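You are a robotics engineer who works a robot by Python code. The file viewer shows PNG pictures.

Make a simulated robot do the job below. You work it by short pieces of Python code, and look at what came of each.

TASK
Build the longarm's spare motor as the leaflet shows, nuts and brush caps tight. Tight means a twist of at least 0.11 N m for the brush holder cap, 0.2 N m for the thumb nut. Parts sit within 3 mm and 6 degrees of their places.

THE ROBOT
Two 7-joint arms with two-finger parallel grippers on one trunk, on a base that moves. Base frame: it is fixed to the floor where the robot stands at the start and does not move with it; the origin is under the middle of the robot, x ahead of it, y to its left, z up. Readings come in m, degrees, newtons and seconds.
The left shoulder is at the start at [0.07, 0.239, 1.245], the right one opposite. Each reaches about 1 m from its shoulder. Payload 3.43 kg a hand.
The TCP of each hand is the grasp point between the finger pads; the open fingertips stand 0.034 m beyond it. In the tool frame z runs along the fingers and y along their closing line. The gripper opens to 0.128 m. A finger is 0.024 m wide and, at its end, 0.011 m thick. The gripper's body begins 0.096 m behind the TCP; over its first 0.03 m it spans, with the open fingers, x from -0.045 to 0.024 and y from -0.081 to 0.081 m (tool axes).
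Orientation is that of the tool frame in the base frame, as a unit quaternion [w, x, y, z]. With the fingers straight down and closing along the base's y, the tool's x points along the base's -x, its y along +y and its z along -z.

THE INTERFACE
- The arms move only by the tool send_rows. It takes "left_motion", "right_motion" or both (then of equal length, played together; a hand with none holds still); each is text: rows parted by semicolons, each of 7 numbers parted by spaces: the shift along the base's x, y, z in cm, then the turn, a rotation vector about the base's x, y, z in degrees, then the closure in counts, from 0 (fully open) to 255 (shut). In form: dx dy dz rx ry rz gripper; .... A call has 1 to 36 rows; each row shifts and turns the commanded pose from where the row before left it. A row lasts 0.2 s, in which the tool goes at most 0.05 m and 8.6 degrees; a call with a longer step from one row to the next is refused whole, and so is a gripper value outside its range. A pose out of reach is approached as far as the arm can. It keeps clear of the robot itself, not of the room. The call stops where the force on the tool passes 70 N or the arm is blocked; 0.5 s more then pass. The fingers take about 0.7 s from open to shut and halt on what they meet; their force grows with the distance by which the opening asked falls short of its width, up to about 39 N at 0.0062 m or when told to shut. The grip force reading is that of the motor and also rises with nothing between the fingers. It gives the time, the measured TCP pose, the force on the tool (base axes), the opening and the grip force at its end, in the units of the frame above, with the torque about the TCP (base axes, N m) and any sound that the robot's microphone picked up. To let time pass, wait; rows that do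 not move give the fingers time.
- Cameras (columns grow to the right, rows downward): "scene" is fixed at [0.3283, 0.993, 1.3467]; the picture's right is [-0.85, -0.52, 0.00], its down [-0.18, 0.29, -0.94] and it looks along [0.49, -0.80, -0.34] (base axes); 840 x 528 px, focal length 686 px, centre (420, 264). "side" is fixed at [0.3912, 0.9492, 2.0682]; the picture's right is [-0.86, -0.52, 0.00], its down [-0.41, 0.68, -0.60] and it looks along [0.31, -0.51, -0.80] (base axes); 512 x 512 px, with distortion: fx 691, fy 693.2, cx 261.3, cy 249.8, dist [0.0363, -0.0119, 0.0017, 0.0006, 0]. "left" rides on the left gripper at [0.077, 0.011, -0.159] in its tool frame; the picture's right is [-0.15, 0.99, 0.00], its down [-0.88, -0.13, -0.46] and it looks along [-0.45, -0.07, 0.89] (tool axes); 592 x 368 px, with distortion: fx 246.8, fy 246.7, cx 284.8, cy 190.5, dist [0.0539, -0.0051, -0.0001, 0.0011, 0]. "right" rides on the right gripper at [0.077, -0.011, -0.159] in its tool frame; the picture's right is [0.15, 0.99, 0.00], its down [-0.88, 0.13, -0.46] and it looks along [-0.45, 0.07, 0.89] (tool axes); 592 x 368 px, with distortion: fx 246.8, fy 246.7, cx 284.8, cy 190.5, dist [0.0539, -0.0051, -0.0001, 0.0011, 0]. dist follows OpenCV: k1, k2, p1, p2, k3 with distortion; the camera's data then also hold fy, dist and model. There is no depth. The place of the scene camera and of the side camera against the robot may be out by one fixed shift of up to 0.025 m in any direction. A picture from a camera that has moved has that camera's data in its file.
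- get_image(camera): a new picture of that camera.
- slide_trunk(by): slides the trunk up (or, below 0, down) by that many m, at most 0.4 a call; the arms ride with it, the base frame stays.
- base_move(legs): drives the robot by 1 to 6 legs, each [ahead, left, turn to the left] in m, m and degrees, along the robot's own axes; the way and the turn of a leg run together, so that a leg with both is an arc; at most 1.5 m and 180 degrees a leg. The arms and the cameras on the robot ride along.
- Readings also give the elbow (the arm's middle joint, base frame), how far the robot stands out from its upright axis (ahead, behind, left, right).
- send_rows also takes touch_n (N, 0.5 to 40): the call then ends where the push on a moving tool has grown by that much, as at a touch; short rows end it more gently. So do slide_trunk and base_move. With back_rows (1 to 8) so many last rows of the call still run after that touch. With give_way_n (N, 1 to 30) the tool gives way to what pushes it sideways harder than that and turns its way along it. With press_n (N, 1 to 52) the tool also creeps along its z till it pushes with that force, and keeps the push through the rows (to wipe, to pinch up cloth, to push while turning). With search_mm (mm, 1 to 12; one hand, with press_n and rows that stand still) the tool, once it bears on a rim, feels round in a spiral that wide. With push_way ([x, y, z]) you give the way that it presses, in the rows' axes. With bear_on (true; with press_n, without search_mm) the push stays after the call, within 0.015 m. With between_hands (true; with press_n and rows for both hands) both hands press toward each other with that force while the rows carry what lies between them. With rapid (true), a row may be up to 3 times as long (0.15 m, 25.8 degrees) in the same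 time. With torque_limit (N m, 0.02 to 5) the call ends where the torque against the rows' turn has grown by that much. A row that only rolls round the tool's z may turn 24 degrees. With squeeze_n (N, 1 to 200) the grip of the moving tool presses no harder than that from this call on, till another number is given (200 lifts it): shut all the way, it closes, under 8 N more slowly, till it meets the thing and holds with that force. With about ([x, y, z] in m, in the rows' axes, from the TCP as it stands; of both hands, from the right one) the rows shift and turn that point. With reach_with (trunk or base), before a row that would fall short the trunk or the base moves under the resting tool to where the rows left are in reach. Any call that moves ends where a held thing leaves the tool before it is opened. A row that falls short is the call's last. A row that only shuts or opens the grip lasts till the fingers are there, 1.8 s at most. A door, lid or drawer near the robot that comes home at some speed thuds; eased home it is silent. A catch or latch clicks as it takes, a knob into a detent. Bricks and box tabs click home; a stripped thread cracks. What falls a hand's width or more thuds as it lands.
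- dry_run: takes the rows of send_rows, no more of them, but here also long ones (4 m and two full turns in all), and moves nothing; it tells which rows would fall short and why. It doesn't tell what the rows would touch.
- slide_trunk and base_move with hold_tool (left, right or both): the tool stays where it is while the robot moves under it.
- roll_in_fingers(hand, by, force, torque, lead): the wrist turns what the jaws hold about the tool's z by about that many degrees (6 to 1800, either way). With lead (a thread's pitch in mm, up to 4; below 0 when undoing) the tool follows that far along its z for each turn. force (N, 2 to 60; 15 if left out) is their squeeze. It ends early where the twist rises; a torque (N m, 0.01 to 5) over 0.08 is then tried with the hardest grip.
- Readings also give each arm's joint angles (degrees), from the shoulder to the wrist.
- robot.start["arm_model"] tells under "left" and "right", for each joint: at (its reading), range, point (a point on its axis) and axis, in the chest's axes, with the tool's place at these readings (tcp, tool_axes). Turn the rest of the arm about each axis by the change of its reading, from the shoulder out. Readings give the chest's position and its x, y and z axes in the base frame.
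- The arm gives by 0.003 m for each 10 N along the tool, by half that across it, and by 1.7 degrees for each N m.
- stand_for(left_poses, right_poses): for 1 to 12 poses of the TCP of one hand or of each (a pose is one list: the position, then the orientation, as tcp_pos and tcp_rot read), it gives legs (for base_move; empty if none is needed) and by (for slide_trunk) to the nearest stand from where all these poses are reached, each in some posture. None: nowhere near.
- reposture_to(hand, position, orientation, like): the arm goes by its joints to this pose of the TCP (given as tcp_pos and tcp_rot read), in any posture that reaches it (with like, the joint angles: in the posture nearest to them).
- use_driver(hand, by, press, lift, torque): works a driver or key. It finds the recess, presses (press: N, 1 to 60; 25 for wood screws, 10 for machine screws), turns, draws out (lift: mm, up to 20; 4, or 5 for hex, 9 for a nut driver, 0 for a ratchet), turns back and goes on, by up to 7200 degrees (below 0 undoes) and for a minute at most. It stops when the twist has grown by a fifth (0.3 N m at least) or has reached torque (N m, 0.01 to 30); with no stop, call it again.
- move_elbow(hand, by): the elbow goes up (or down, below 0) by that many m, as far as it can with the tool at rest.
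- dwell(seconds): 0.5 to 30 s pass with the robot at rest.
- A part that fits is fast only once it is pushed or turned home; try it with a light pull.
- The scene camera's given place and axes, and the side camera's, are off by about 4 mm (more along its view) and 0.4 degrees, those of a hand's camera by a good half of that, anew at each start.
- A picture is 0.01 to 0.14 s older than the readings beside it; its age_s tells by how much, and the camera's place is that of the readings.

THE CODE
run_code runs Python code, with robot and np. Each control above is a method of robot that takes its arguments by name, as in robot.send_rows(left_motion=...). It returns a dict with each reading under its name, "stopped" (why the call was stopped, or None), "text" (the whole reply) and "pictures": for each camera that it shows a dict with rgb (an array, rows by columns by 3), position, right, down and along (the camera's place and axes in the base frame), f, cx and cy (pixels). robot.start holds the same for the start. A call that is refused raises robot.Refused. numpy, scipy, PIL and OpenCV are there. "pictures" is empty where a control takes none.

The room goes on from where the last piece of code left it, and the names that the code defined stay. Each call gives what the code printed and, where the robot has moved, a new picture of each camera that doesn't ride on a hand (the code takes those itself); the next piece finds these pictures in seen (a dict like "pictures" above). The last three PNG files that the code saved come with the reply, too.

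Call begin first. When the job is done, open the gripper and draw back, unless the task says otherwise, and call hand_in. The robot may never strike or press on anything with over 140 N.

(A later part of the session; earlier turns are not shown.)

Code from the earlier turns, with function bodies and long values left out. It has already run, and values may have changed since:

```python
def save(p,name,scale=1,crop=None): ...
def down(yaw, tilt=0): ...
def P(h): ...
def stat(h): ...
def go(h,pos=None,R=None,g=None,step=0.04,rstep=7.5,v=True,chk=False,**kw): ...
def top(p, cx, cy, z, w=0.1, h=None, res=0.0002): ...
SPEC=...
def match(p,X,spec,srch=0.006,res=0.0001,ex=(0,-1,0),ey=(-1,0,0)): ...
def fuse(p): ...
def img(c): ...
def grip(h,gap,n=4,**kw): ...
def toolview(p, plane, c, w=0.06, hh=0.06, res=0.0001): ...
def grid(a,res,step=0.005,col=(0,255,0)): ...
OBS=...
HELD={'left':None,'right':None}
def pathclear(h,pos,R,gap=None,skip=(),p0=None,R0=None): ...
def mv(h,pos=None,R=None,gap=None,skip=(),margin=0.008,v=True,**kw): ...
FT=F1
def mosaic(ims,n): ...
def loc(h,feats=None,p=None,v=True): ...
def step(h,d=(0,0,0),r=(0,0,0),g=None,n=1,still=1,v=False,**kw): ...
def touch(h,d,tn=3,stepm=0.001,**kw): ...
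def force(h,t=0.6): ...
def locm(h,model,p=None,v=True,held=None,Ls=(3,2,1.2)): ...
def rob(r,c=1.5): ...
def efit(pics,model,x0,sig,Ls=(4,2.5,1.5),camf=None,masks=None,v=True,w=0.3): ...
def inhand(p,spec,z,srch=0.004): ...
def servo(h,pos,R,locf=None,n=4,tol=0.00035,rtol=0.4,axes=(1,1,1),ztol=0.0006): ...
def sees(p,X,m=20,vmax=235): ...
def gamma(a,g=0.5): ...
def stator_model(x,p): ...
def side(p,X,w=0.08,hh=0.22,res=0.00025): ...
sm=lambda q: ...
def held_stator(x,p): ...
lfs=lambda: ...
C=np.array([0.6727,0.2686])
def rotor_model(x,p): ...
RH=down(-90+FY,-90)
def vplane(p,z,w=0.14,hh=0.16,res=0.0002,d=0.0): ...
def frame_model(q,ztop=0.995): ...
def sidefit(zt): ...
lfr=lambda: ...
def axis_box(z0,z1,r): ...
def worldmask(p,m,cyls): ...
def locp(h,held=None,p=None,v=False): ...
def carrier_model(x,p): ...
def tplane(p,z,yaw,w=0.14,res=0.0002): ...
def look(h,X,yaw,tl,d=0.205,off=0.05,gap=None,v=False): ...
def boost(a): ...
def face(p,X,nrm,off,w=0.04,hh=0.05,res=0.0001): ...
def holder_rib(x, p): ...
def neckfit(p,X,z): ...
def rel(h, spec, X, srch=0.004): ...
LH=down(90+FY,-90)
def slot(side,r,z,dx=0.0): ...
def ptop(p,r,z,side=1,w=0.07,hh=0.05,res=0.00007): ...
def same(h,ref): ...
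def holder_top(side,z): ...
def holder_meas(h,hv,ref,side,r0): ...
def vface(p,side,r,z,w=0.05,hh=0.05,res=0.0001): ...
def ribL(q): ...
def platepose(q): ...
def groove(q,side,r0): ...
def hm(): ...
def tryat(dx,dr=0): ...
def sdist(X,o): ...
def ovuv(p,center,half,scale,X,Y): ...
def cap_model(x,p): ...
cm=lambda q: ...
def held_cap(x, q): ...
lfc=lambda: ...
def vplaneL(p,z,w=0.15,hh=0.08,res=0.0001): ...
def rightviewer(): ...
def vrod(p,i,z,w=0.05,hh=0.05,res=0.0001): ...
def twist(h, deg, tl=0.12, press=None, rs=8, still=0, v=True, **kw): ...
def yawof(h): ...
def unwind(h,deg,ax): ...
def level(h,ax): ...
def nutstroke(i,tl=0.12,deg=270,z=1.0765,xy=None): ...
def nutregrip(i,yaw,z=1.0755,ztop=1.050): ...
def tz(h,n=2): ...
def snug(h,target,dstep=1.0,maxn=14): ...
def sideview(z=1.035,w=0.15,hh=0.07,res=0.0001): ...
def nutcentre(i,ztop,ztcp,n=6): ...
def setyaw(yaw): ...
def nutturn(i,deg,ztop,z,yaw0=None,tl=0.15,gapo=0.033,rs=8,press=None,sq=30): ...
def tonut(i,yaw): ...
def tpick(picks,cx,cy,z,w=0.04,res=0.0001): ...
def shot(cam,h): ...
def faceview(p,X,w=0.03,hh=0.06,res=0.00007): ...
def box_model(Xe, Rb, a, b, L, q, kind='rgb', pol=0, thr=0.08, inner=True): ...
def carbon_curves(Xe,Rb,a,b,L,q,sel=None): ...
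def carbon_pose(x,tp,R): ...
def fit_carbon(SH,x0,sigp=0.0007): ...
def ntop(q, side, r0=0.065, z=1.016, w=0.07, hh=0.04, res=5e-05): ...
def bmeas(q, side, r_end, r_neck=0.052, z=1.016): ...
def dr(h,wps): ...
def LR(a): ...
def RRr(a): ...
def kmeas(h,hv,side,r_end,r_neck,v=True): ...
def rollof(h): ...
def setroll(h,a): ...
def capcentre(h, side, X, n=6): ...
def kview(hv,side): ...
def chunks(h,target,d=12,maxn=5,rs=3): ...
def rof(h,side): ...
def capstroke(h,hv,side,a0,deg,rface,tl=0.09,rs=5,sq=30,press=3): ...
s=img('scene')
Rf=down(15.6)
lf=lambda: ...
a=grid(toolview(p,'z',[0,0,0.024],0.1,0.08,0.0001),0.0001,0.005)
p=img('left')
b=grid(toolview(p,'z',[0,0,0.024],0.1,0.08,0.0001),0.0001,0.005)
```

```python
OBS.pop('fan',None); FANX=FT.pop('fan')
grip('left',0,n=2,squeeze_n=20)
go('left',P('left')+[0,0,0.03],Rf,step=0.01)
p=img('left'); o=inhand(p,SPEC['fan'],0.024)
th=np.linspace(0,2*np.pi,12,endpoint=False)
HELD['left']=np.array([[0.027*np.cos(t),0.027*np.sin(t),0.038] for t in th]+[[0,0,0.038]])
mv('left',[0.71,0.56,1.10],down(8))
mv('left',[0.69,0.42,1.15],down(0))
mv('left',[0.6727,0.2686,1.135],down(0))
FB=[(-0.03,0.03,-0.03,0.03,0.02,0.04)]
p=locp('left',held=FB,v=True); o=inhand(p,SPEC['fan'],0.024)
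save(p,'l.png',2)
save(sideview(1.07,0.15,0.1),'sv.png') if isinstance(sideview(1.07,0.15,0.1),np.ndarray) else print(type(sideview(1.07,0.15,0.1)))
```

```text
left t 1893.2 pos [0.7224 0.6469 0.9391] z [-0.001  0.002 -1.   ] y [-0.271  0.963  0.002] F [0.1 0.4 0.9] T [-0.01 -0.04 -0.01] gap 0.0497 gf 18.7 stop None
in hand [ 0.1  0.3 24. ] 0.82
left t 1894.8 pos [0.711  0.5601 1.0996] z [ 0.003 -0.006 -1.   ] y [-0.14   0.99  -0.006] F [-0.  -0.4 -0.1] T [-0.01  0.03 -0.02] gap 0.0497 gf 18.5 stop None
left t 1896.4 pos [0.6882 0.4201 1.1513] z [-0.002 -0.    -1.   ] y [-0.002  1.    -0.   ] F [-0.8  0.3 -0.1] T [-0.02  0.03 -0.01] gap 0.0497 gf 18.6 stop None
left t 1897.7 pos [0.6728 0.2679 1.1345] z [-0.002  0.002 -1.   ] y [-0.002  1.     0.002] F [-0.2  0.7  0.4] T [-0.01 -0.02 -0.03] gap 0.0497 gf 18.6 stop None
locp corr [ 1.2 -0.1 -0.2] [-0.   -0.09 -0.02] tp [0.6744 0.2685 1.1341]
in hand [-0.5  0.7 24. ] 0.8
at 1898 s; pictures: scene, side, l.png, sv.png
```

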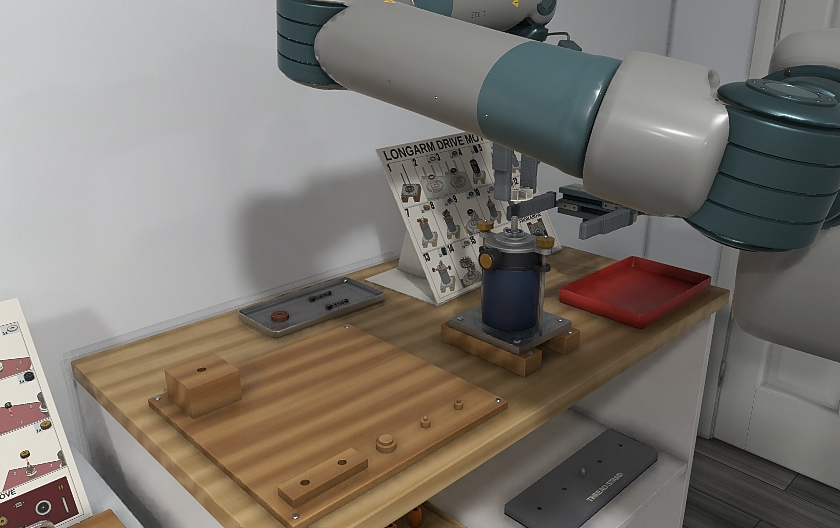

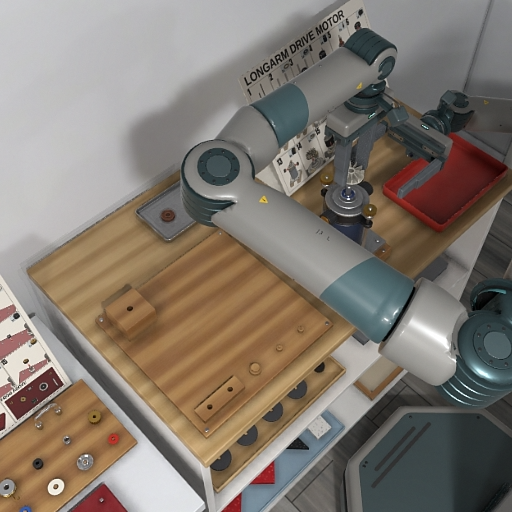

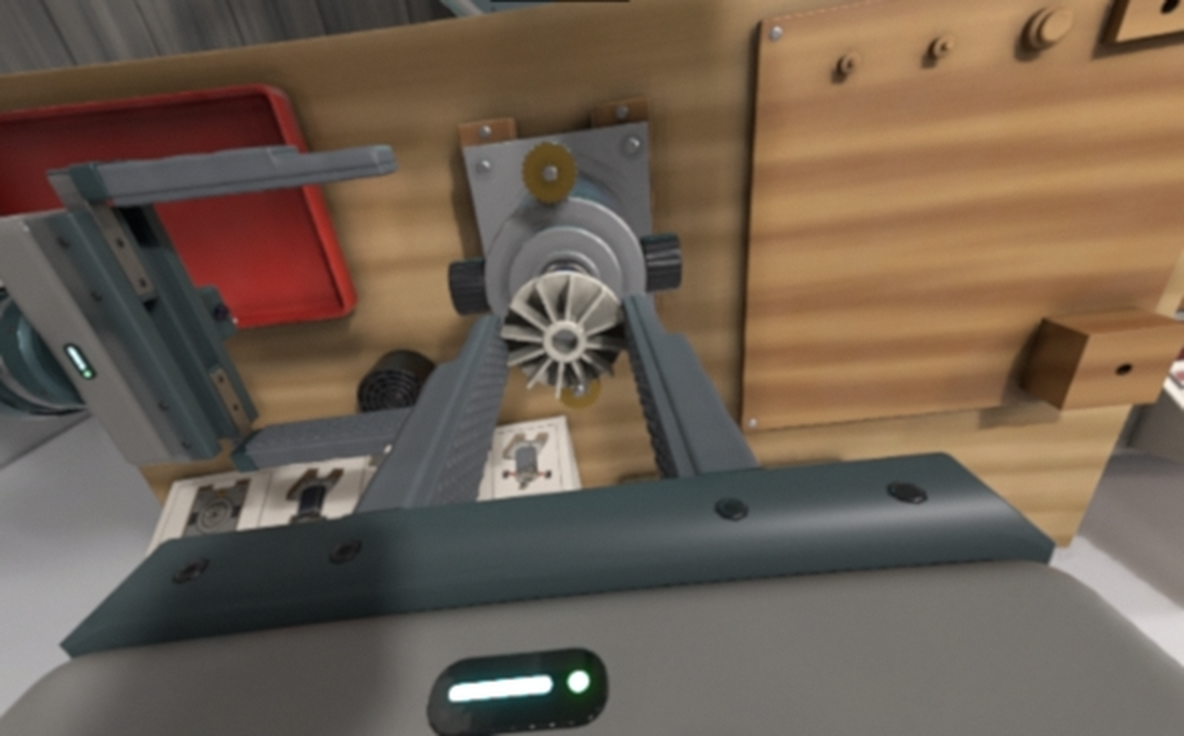

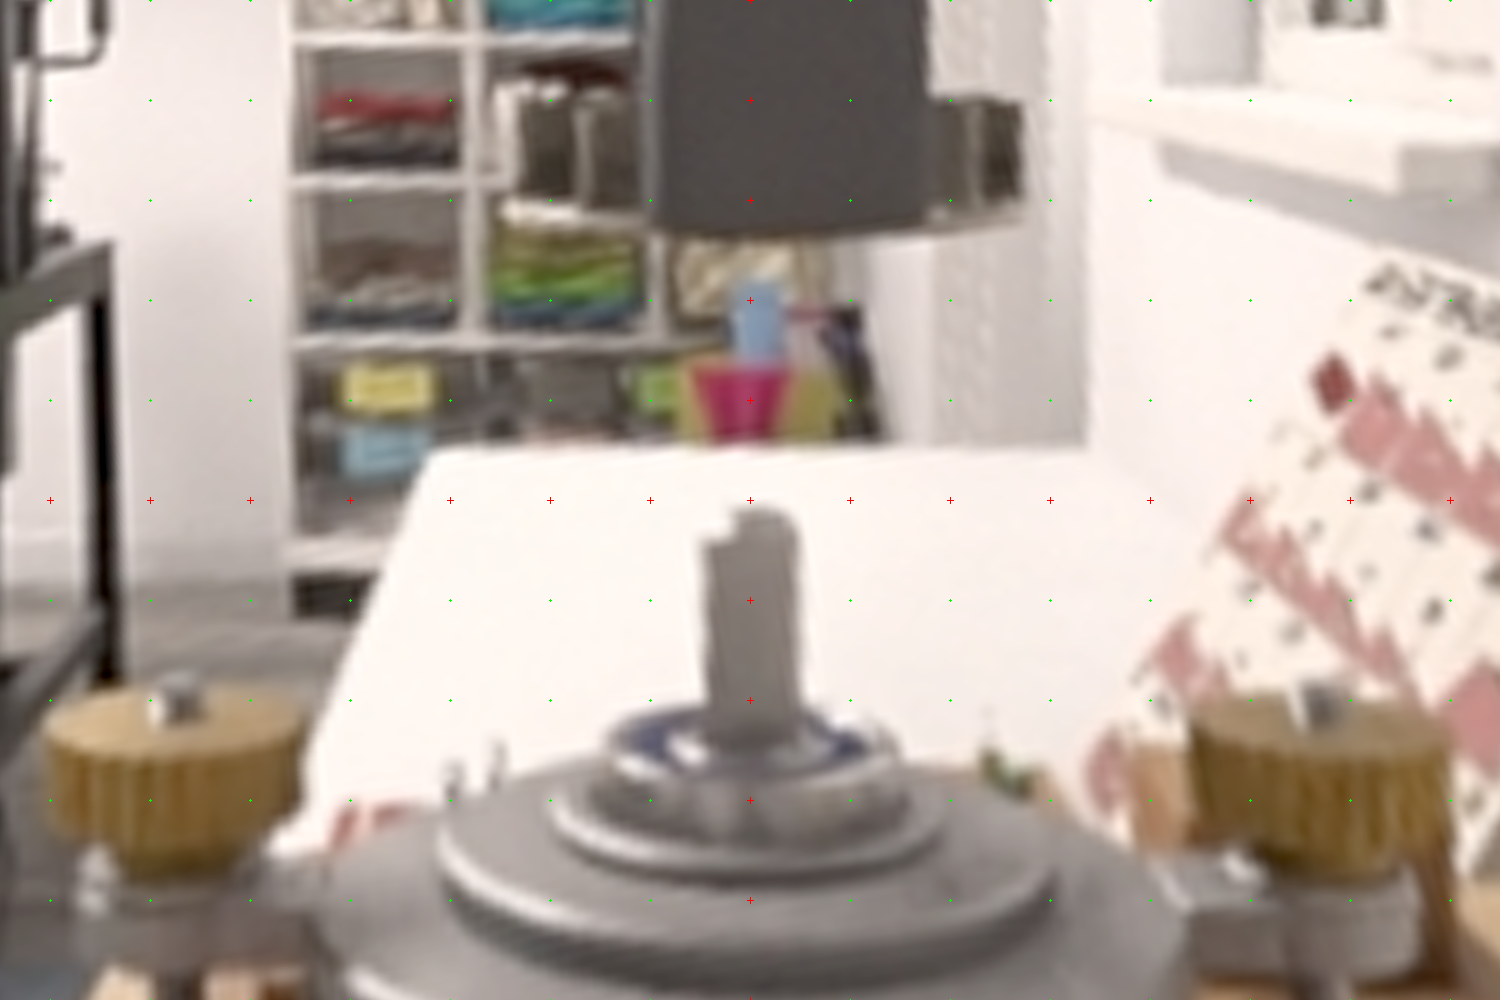

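```python
lp=lambda: locp('left',held=FB)
go('left',P('left')+[-0.0015,0,-0.018],down(0),step=0.01)
p=servo('left',[0.6725,0.2683,1.111],down(0),lp,n=5)
o=inhand(p,SPEC['fan'],0.024)
a=sideview(1.07,0.08,0.06)
b=grid(toolview(p,'z',[0,0,0.024],0.08,0.06,0.0001),0.0001,0.005)
save(mosaic([a,b],2),'sv.png')
```

```text
left t 1899.4 pos [0.672  0.2698 1.1164] z [-0.002 -0.    -1.   ] y [-0.002  1.    -0.   ] F [-0.8 -0.1 -0.6] T [ 0.01 -0.01 -0.01] gap 0.0497 gf 18.2 stop None
 servo 0 err mm [-0.58 -1.9  -4.68] deg [ 0.01 -0.06 -0.1 ]
 servo 5 err mm [-0.01 -0.13  0.54] deg [-0.01 -0.11 -0.03]
in hand [-0.   0.6 24. ] 0.83
at 1903 s; pictures: scene, side, sv.png
```

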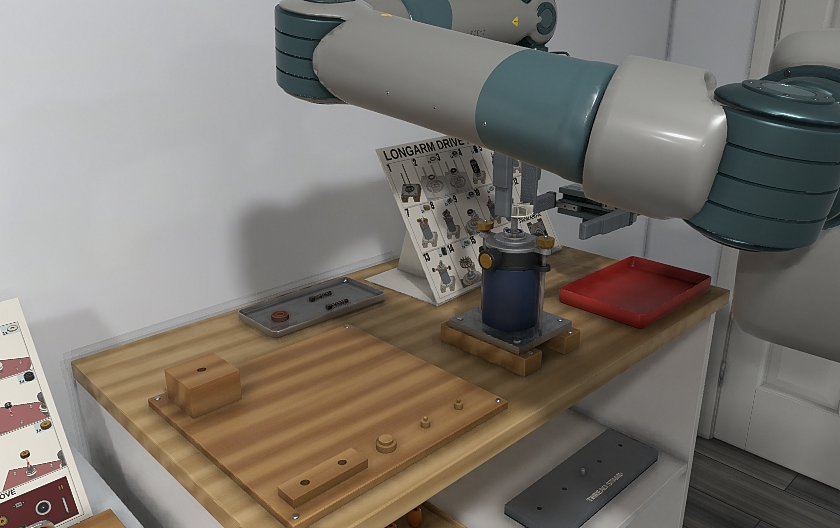

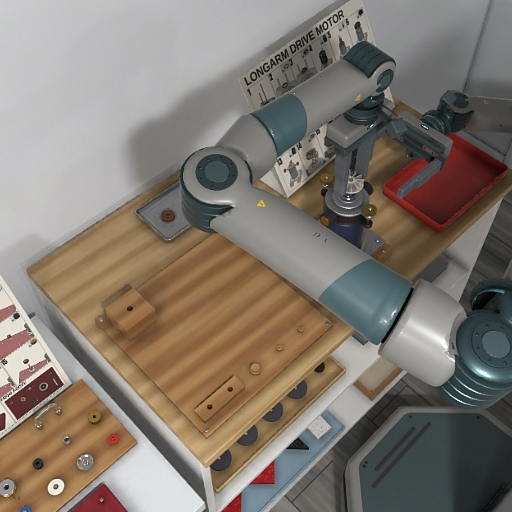

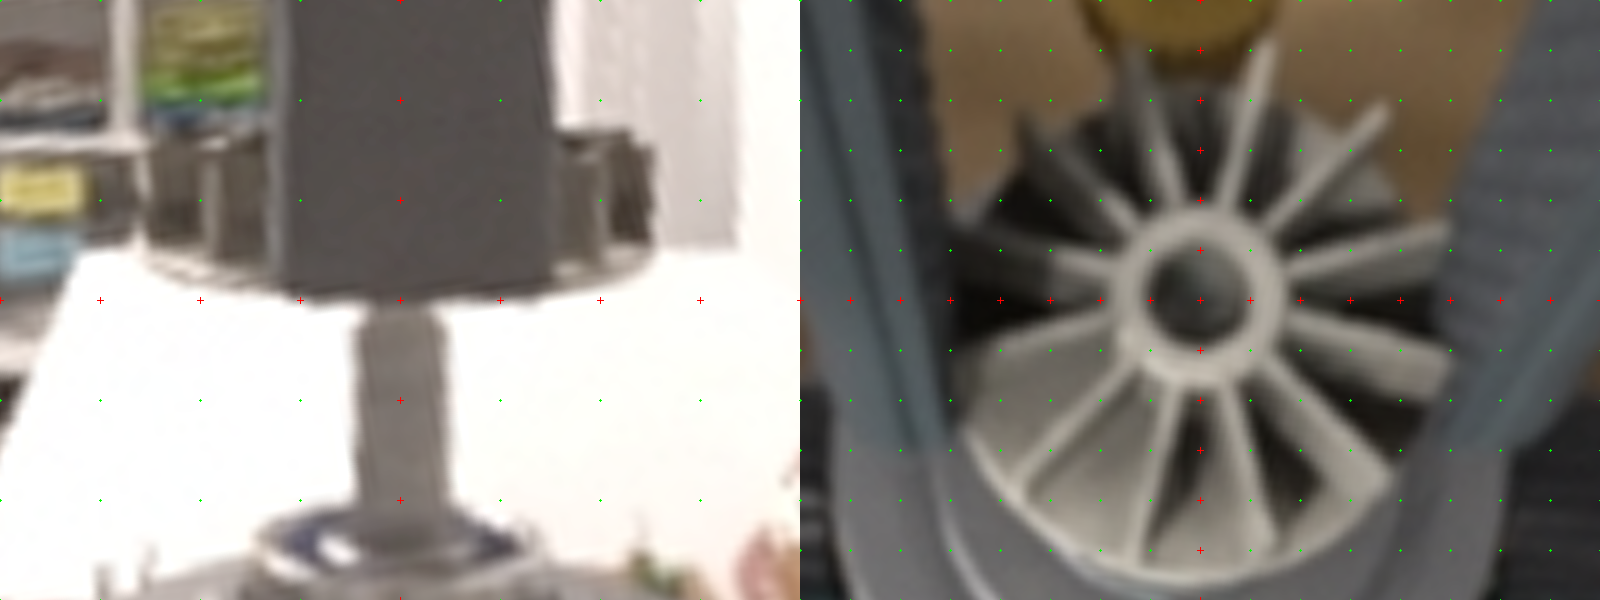

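```python
touch('left',[0,0,-0.012],4.5,stepm=0.001)
p=lp(); print(p['tp']); o=inhand(p,SPEC['fan'],0.024)
a=sideview(1.07,0.08,0.06)
b=grid(toolview(p,'z',[0,0,0.024],0.08,0.06,0.0001),0.0001,0.005)
save(mosaic([a,b],2),'sv.png')
```

```text
left t 1905.7 pos [0.6711 0.2679 1.0982] z [-0.002 -0.    -1.   ] y [-0.002  1.    -0.   ] F [ 0.6  0.2 -0.9] T [ 0.06 -0.    0.03] gap 0.0497 gf 18.4 stop None
[0.6722 0.2677 1.0981]
in hand [ 0.1  0.6 24. ] 0.85
at 1906 s; pictures: scene, side, sv.png
```

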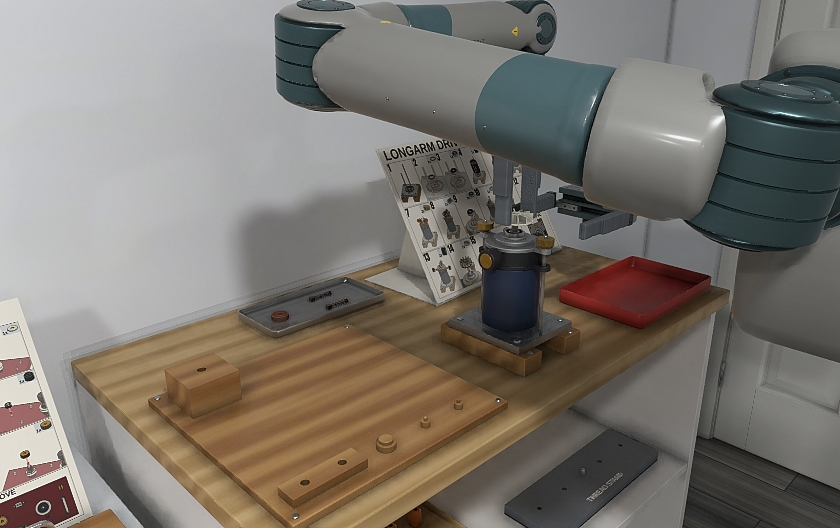

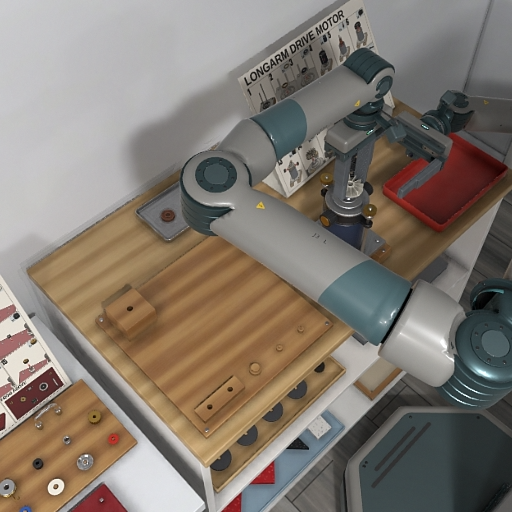

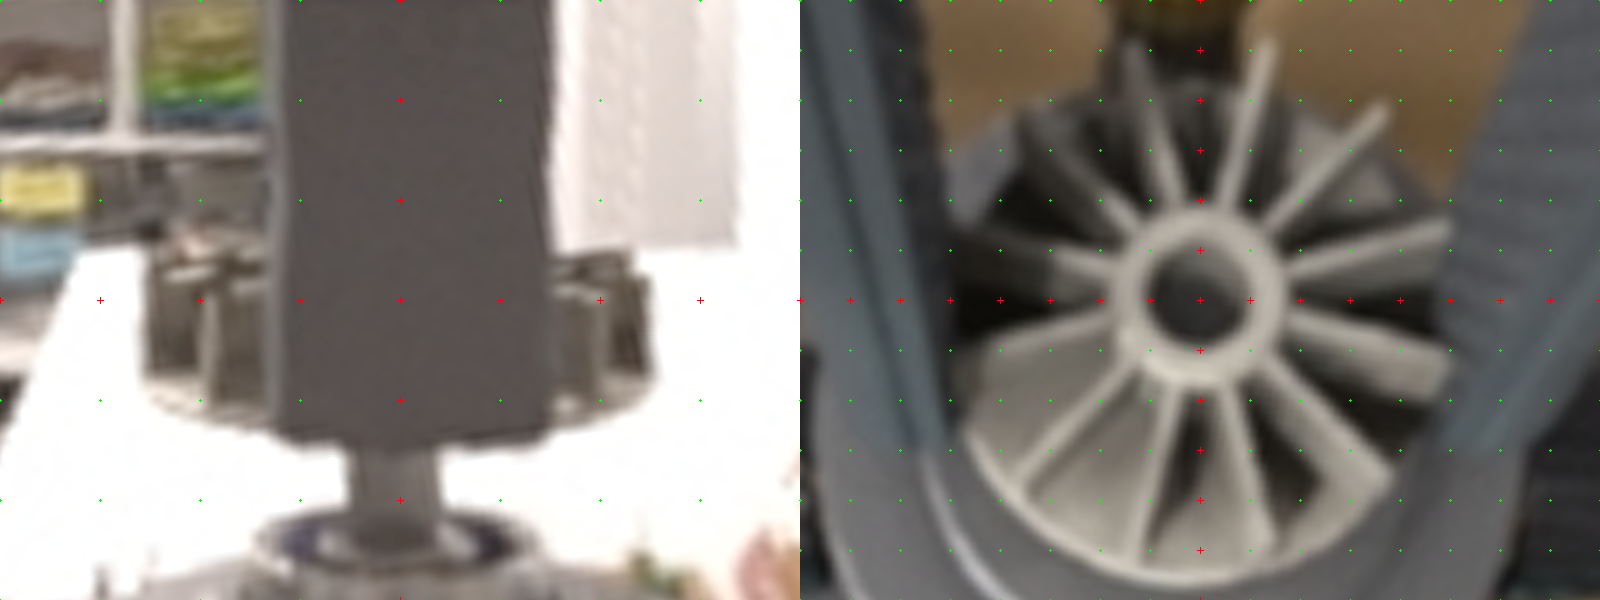

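```python
touch('left',[0.0005,0.0005,-0.018],6,stepm=0.001)
p=lp(); print(p['tp']); o=inhand(p,SPEC['fan'],0.024); print(force('left'))
a=sideview(1.06,0.08,0.06)
b=grid(toolview(p,'z',[0,0,0.024],0.08,0.06,0.0001),0.0001,0.005)
save(mosaic([a,b],2),'sv.png')
```

```text
left t 1909.6 pos [0.6705 0.2675 1.0851] z [ 0.  0. -1.] y [-0.002  1.     0.   ] F [ 0.4 -0.3  6.3] T [ 0.   -0.05  0.  ] gap 0.0497 gf 18.5 stop None
[0.672  0.2673 1.0853]
in hand [ 1.7 -1.3 24. ] 0.25
(array([0. , 0. , 7.1]), array([-0.0291,  0.034 , -0.01  ]))
at 1910 s; pictures: scene, side, sv.png
```

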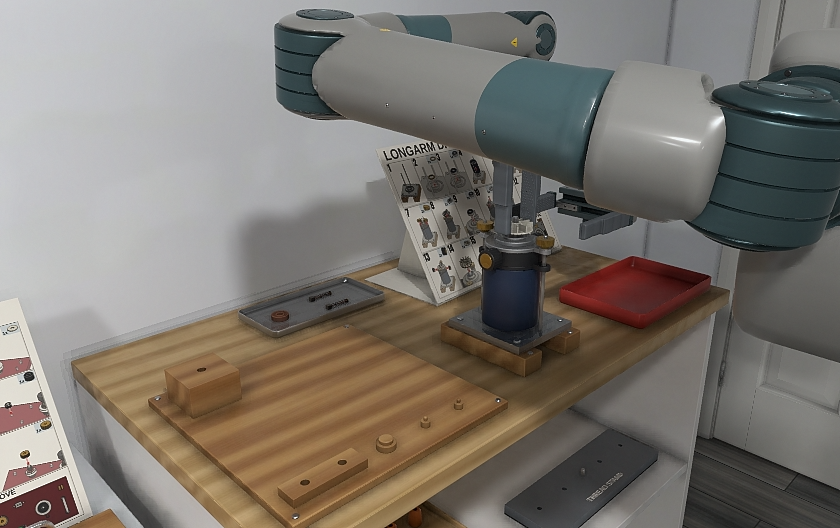

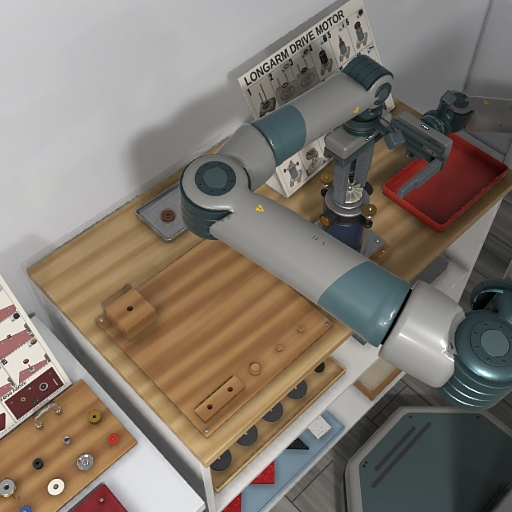

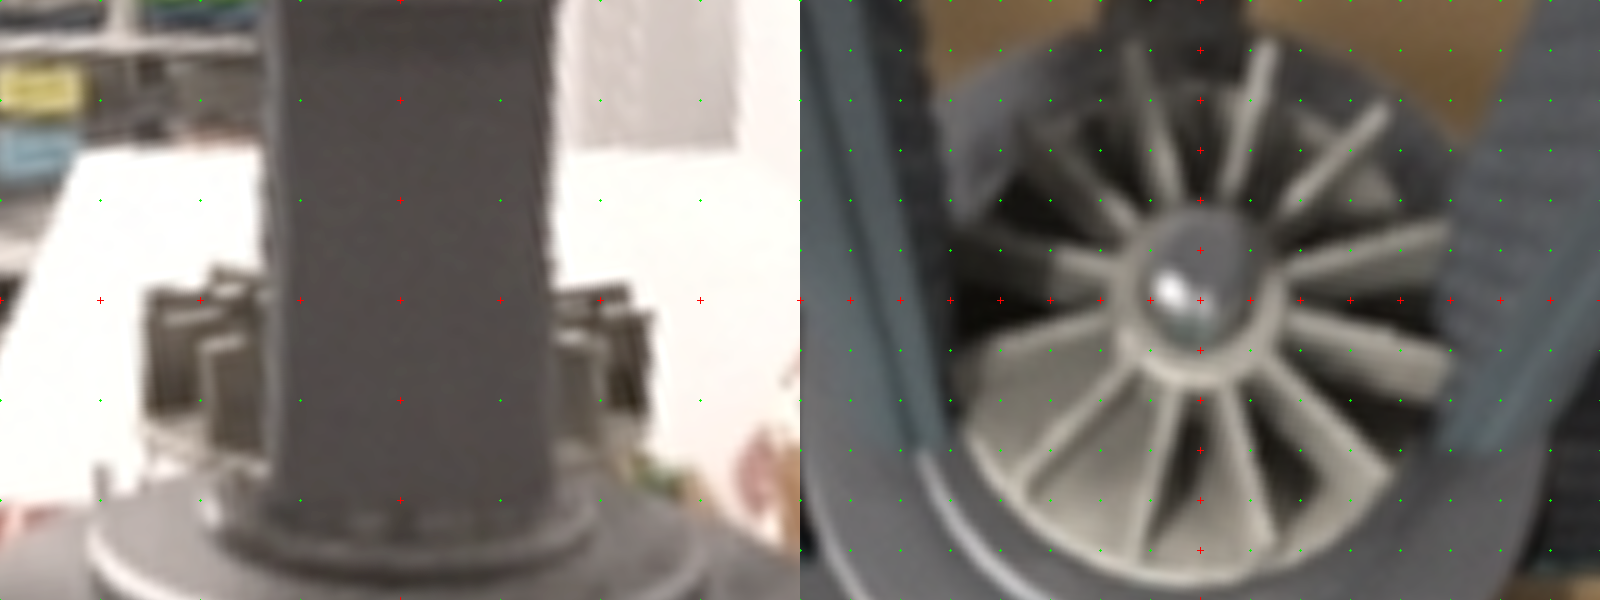

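```python
step('left',[0.0004,0.0007,0.0015],still=2,v=True)
grip('left',0.066,n=5); HELD['left']=None
go('left',P('left')+[0,0,0.05],down(0),step=0.01)
OBS['fan']=('c',C[0],C[1],0.027,1.062)
p=locp('left',v=True)
a=sideview(1.05,0.15,0.07)
b=grid(top(p,C[0],C[1],1.061,0.15,0.08,0.0001),0.0001,0.005)
save(mosaic([a,b],1),'sv.png')
```

```text
left t 1910.9 pos [0.6707 0.2676 1.0851] z [-0.001 -0.004 -1.   ] y [ 0.     1.    -0.004] F [-0.8 -0.7  4.5] T [-0.06  0.05 -0.03] gap 0.0497 gf 18.8 stop None
left t 1914.3 pos [0.6713 0.2683 1.1323] z [ 0.006 -0.001 -1.   ] y [ 0.     1.    -0.001] F [ 0.1  0.4 -0.1] T [ 0.01 -0.01 -0.03] gap 0.0656 gf 0.1 stop None
locp corr [ 0.6 -0.1 -0.2] [-0.   -0.05 -0.01] tp [0.6715 0.2687 1.1323]
at 1914 s; pictures: scene, side, sv.png
```

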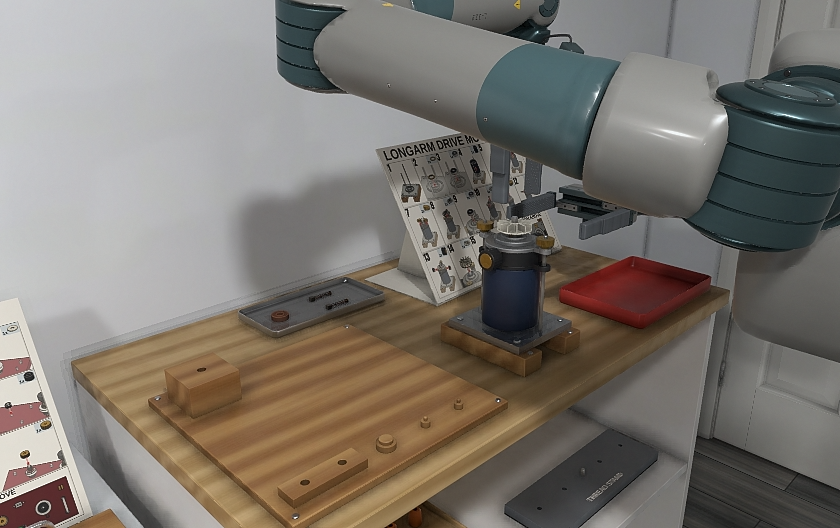

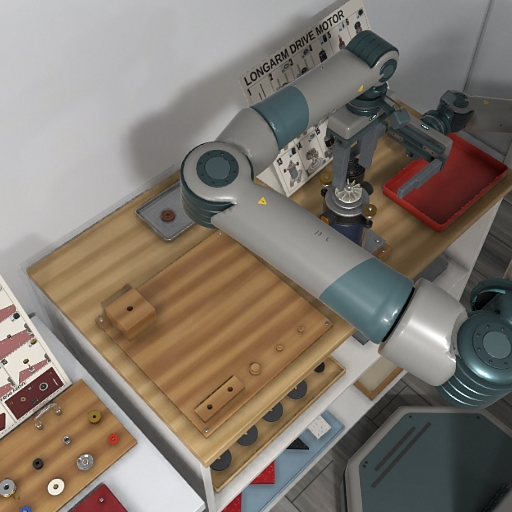

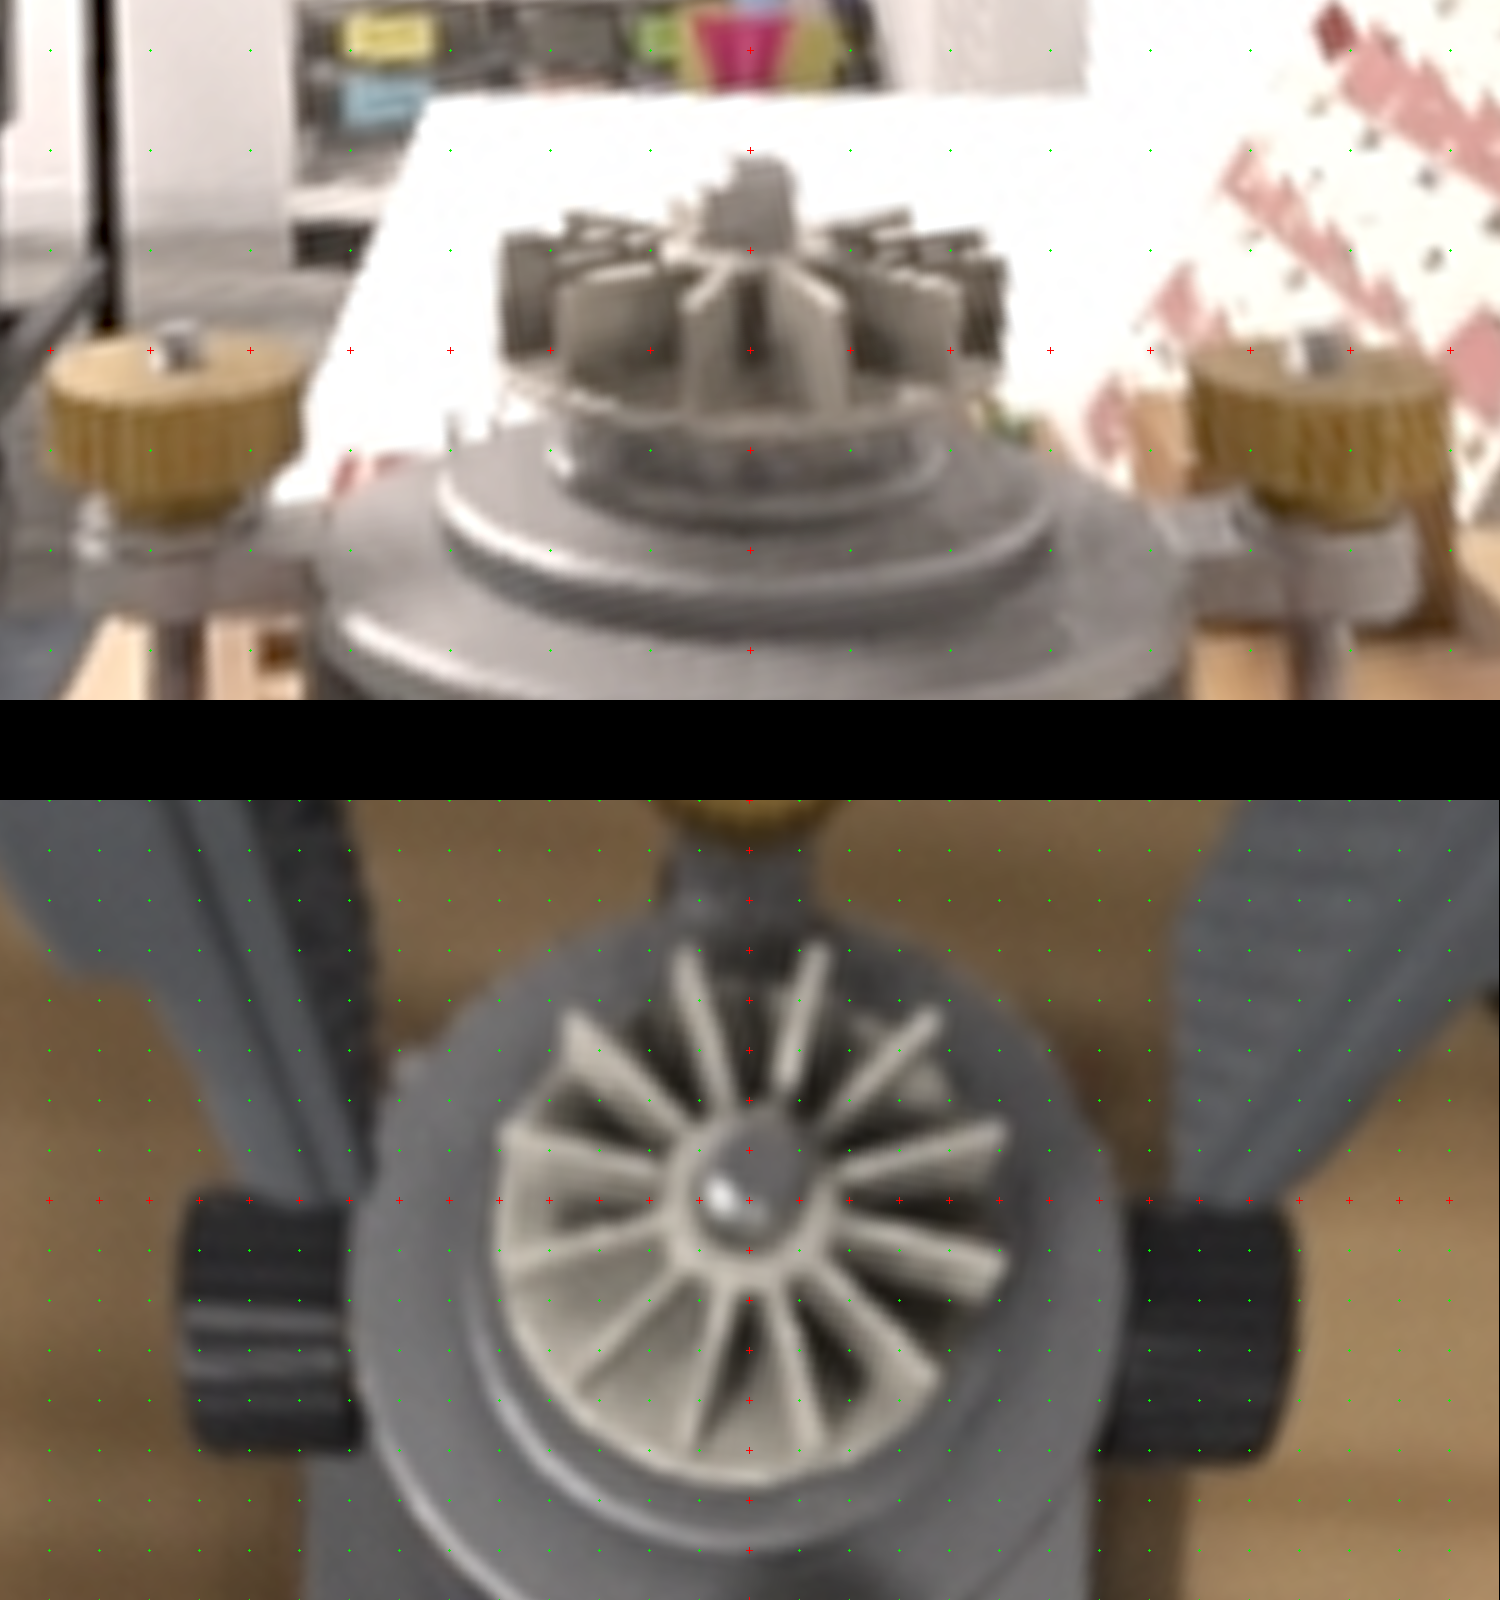

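```python
mv('left',[0.675,0.30,1.17],down(20),gap=0.128)
mv('left',[0.675,0.45,1.17],down(90))
mv('left',[0.675,0.50,1.12],down(90,-55))
mv('left',slot(1,0.16,1.06),LH)
mv('right',slot(-1,0.16,1.11),RH)
mv('right',[0.672,0.10,1.13],down(-90,-50),gap=0.09)
mv('right',[0.70,0.09,1.12],down(-60))
for yaw in (0,-30,-60,-90,-120,-180):
    print(yaw,pathclear('right',np.array([0.80,0.089,0.915]),down(yaw),0.085,('cover',))[:2])
    dr('right',[([0.80,0.089,1.0],down(yaw)),([0.80,0.089,0.915],down(yaw))])
```

```text
left t 1915.6 pos [0.6755 0.2998 1.1709] z [ 0.  0. -1.] y [-0.343  0.939  0.   ] F [-0.   0.2 -0.1] T [-0.02  0.01  0.  ] gap 0.1279 gf 0.0 stop None
left t 1918.6 pos [0.6745 0.4507 1.1695] z [-0.004 -0.005 -1.   ] y [-1.     0.011  0.004] F [-0.  -0.7 -0.9] T [-0.01  0.01  0.  ] gap 0.1279 gf 0.1 stop None
left t 1921.0 pos [0.6751 0.5    1.1201] z [ 0.005 -0.816 -0.578] y [-1.    -0.007 -0.   ] F [-0.8  0.4  0.1] T [0.   0.   0.02] gap 0.1279 gf 0.0 stop None
left t 1922.7 pos [0.676  0.4284 1.06  ] z [-0.021 -1.     0.002] y [-1.     0.021  0.007] F [0.1 0.7 0.1] T [-0.03  0.01  0.05] gap 0.1279 gf 0.1 stop None
right t 1924.5 pos [0.6698 0.1084 1.1088] z [ 0.009  1.    -0.003] y [ 1.    -0.009 -0.001] F [0.2 0.6 0.5] T [ 0.   -0.01 -0.02] gap 0.1278 gf 0.0 stop None
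right t 1926.2 pos [0.6734 0.1015 1.1304] z [-0.002  0.772 -0.636] y [1.    0.003 0.   ] F [-0.2  0.7  0.6] T [0.02 0.   0.01] gap 0.0894 gf 0.1 stop None
right t 1928.4 pos [0.7    0.0902 1.1199] z [ 0.004 -0.002 -1.   ] y [0.868 0.497 0.002] F [ 0.4 -0.3 -0.5] T [-0.    0.01 -0.01] gap 0.0894 gf 0.1 stop None
0 [(0.021, 'table'), (0.0458, 'tray')]
-30 [(0.021, 'table'), (0.028, 'tray')]
-60 [(0.0163, 'tray'), (0.021, 'table')]
-90 [(0.0163, 'tray'), (0.021, 'table')]
-120 [(0.021, 'table'), (0.0268, 'leaf')]
-180 [(0.021, 'table'), (0.0587, 'leaf')]
at 1928 s; pictures: scene, side
```

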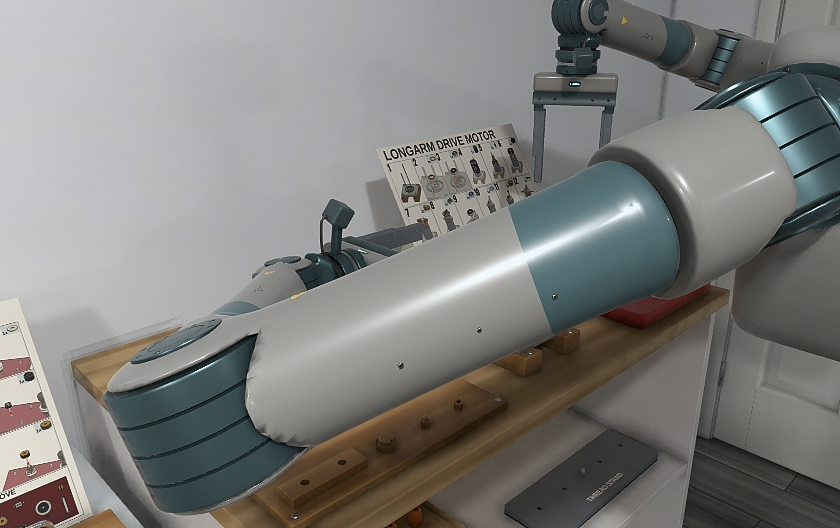

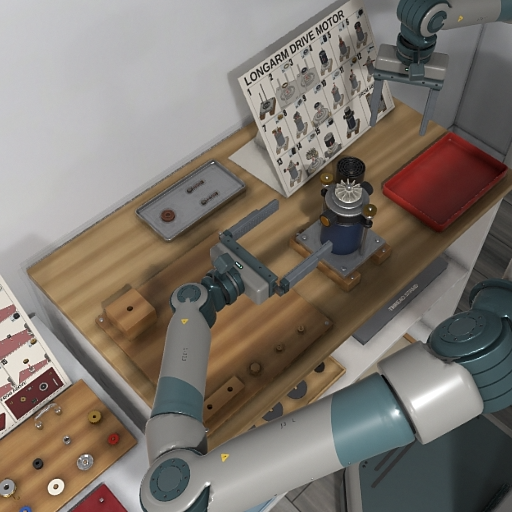

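```python
print(dr('right',[([0.75,0.089,1.08],down(0)),([0.80,0.089,0.915],down(0))]))
mv('right',[0.77,0.089,1.08],down(0,0))
mv('right',[0.79,0.089,1.00],down(0,0))
p=img('right'); save(gamma(p['rgb'],0.7),'r.png',2)
save(grid(gamma(top(p,0.80,0.089,0.90,0.12,0.12,0.0001),0.5),0.0001,0.01),'t.png')
```

```text
every row is in reach
right t 1931.2 pos [0.7695 0.0877 1.0805] z [-0.006  0.001 -1.   ] y [0.    1.    0.001] F [ 0.3 -0.3  0.2] T [0.03 0.04 0.02] gap 0.0894 gf 0.0 stop None
right t 1932.4 pos [0.7894 0.0896 1.0012] z [ 0.001 -0.006 -1.   ] y [-0.008  1.    -0.006] F [ 0.2  1.1 -0.2] T [-0.05 -0.02  0.02] gap 0.0894 gf 0.1 stop None
at 1932 s; pictures: scene, side, r.png, t.png
```

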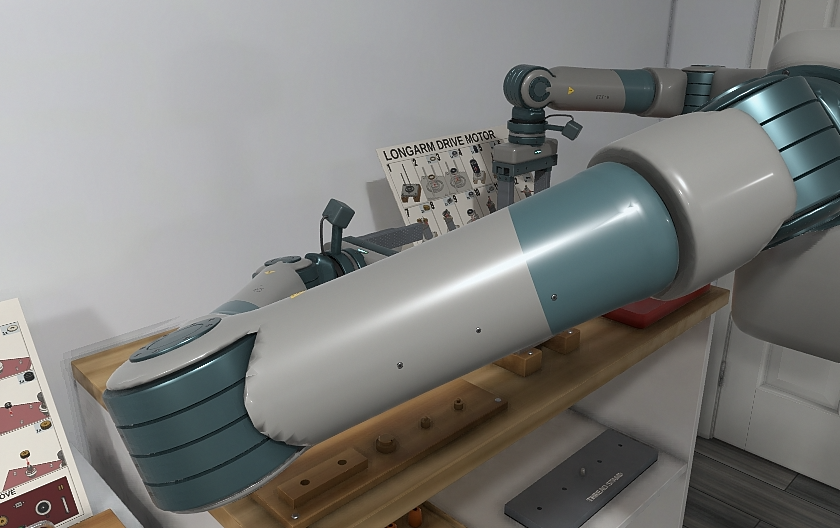

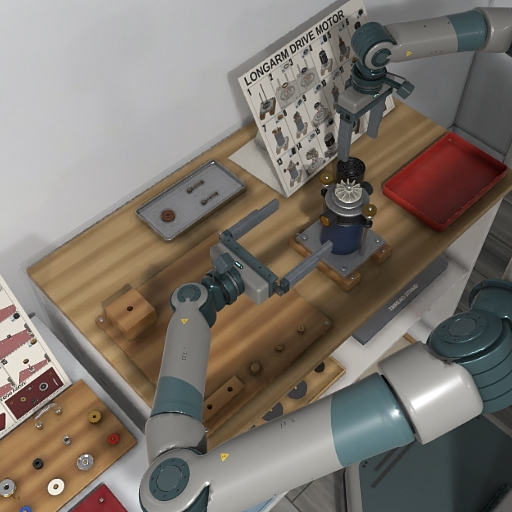

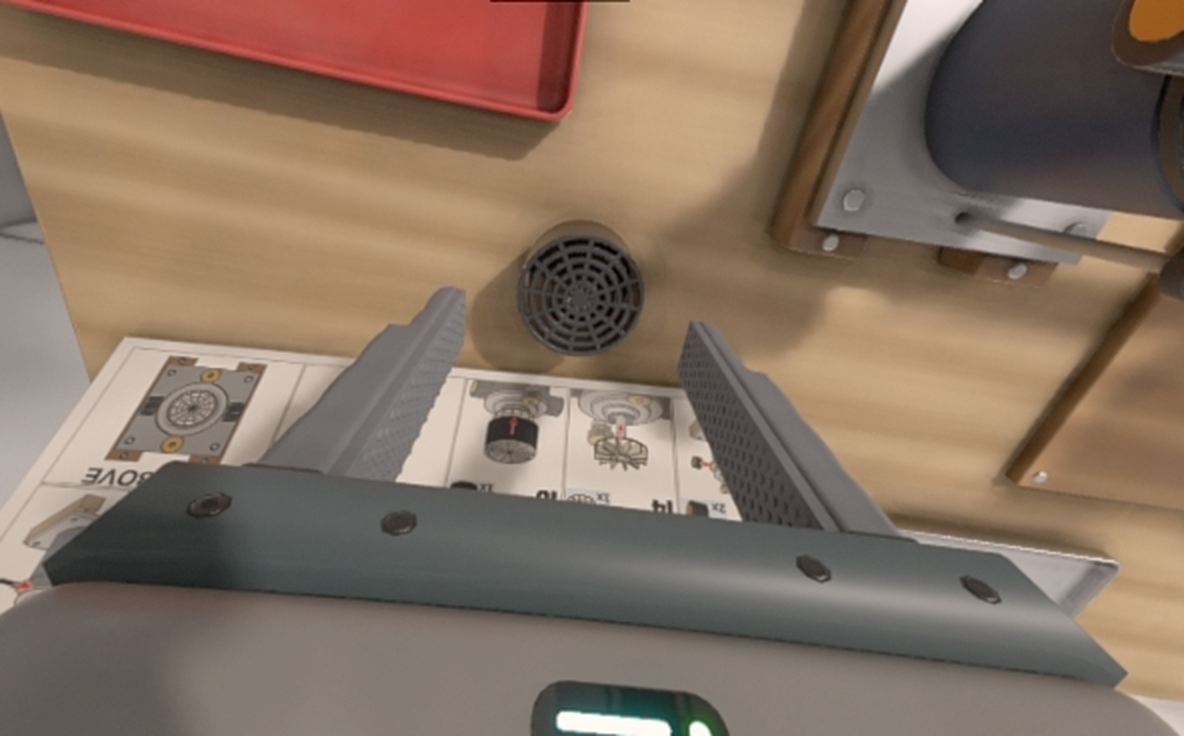

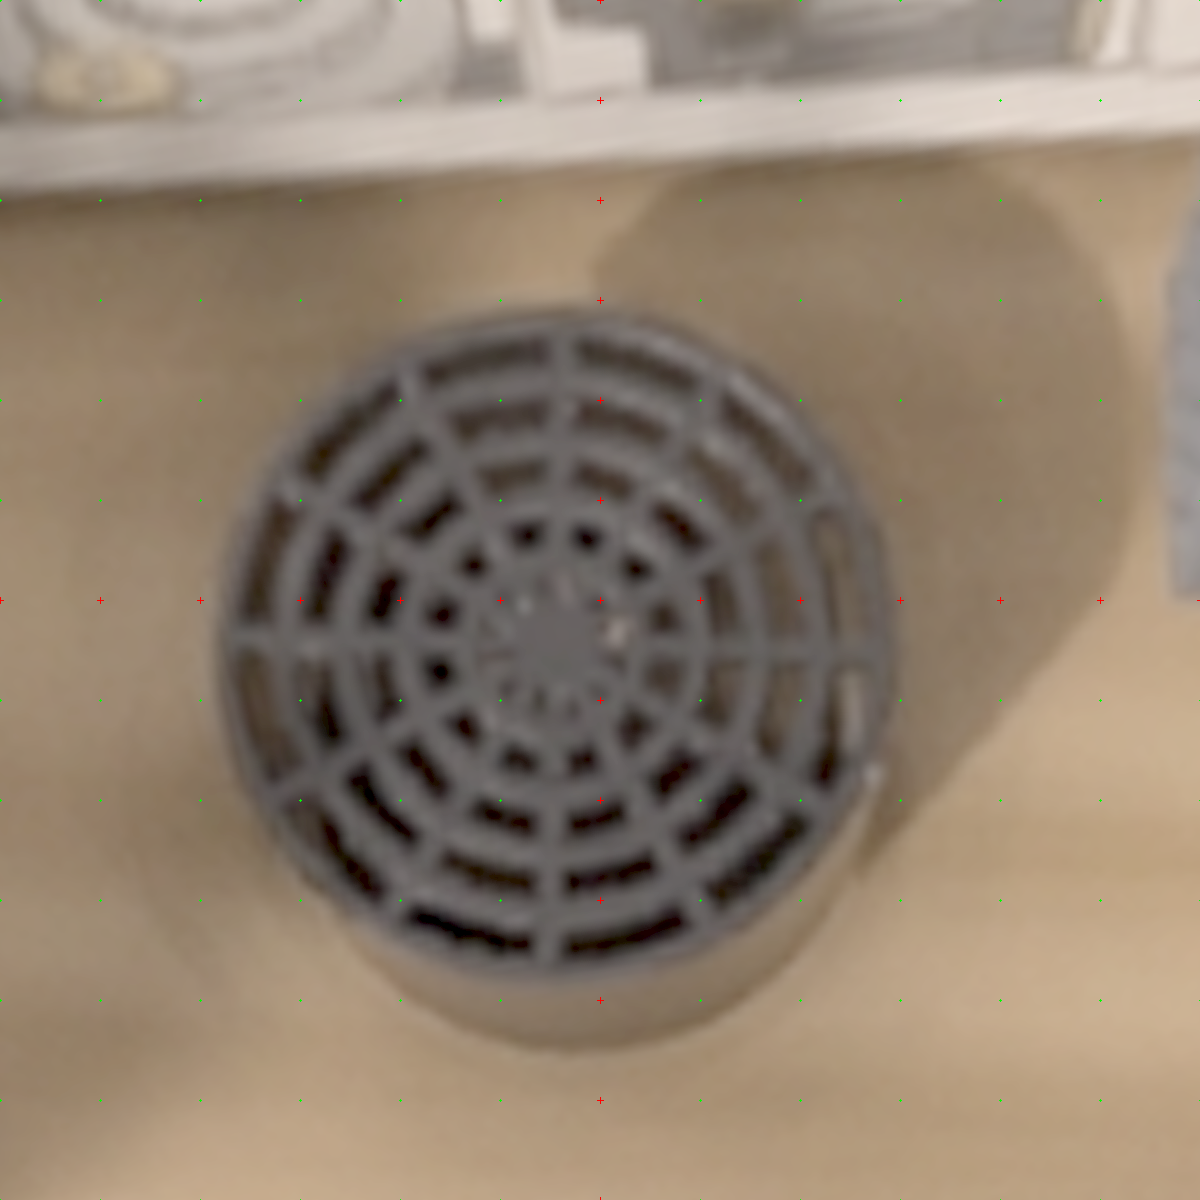

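```python
SPEC['cover']=('lum',[(0,0.0095,1),(0.0108,0.0130,0),(0.0140,0.0160,1),(0.0170,0.0190,0),(0.0202,0.0220,1),(0.0230,0.0250,0),(0.0262,0.0278,1),(0.0290,0.0308,0),(0.0318,0.0335,1)])
ps=[p]
for pos in ([0.78,0.035,0.99],[0.78,0.125,0.99],[0.73,0.089,0.97]):
    mv('right',pos,down(0),v=False); ps.append(img('right'))
for z in (0.896,0.900,0.904,0.908):
    out=[match(q,np.array([0.795,0.0935,z]),SPEC['cover'],0.008,0.0002) for q in ps]
    print(z,[(None if o[0] is None else (o[0][:2]*1000).round(1).tolist(),round(o[1],2)) for o in out])
save(mosaic([grid(gamma(top(q,0.795,0.0935,0.86,0.12,0.12,0.0002),0.6),0.0002,0.01) for q in ps],2),'t.png')
```

```text
0.896 [([796.4, 94.3], 0.71), ([796.8, 95.1], 0.43), ([797.2, 92.3], 0.52), ([799.8, 93.9], 0.69)]
0.9 [([795.0, 93.9], 0.71), ([795.6, 94.1], 0.42), ([795.8, 92.7], 0.5), ([797.2, 93.5], 0.7)]
0.904 [([793.8, 93.7], 0.64), ([794.2, 93.3], 0.38), ([794.2, 92.9], 0.44), ([794.8, 93.3], 0.64)]
0.908 [([792.6, 93.3], 0.51), ([792.8, 92.5], 0.31), ([792.8, 93.1], 0.32), ([792.2, 92.9], 0.48)]
at 1936 s; pictures: scene, side, t.png
```

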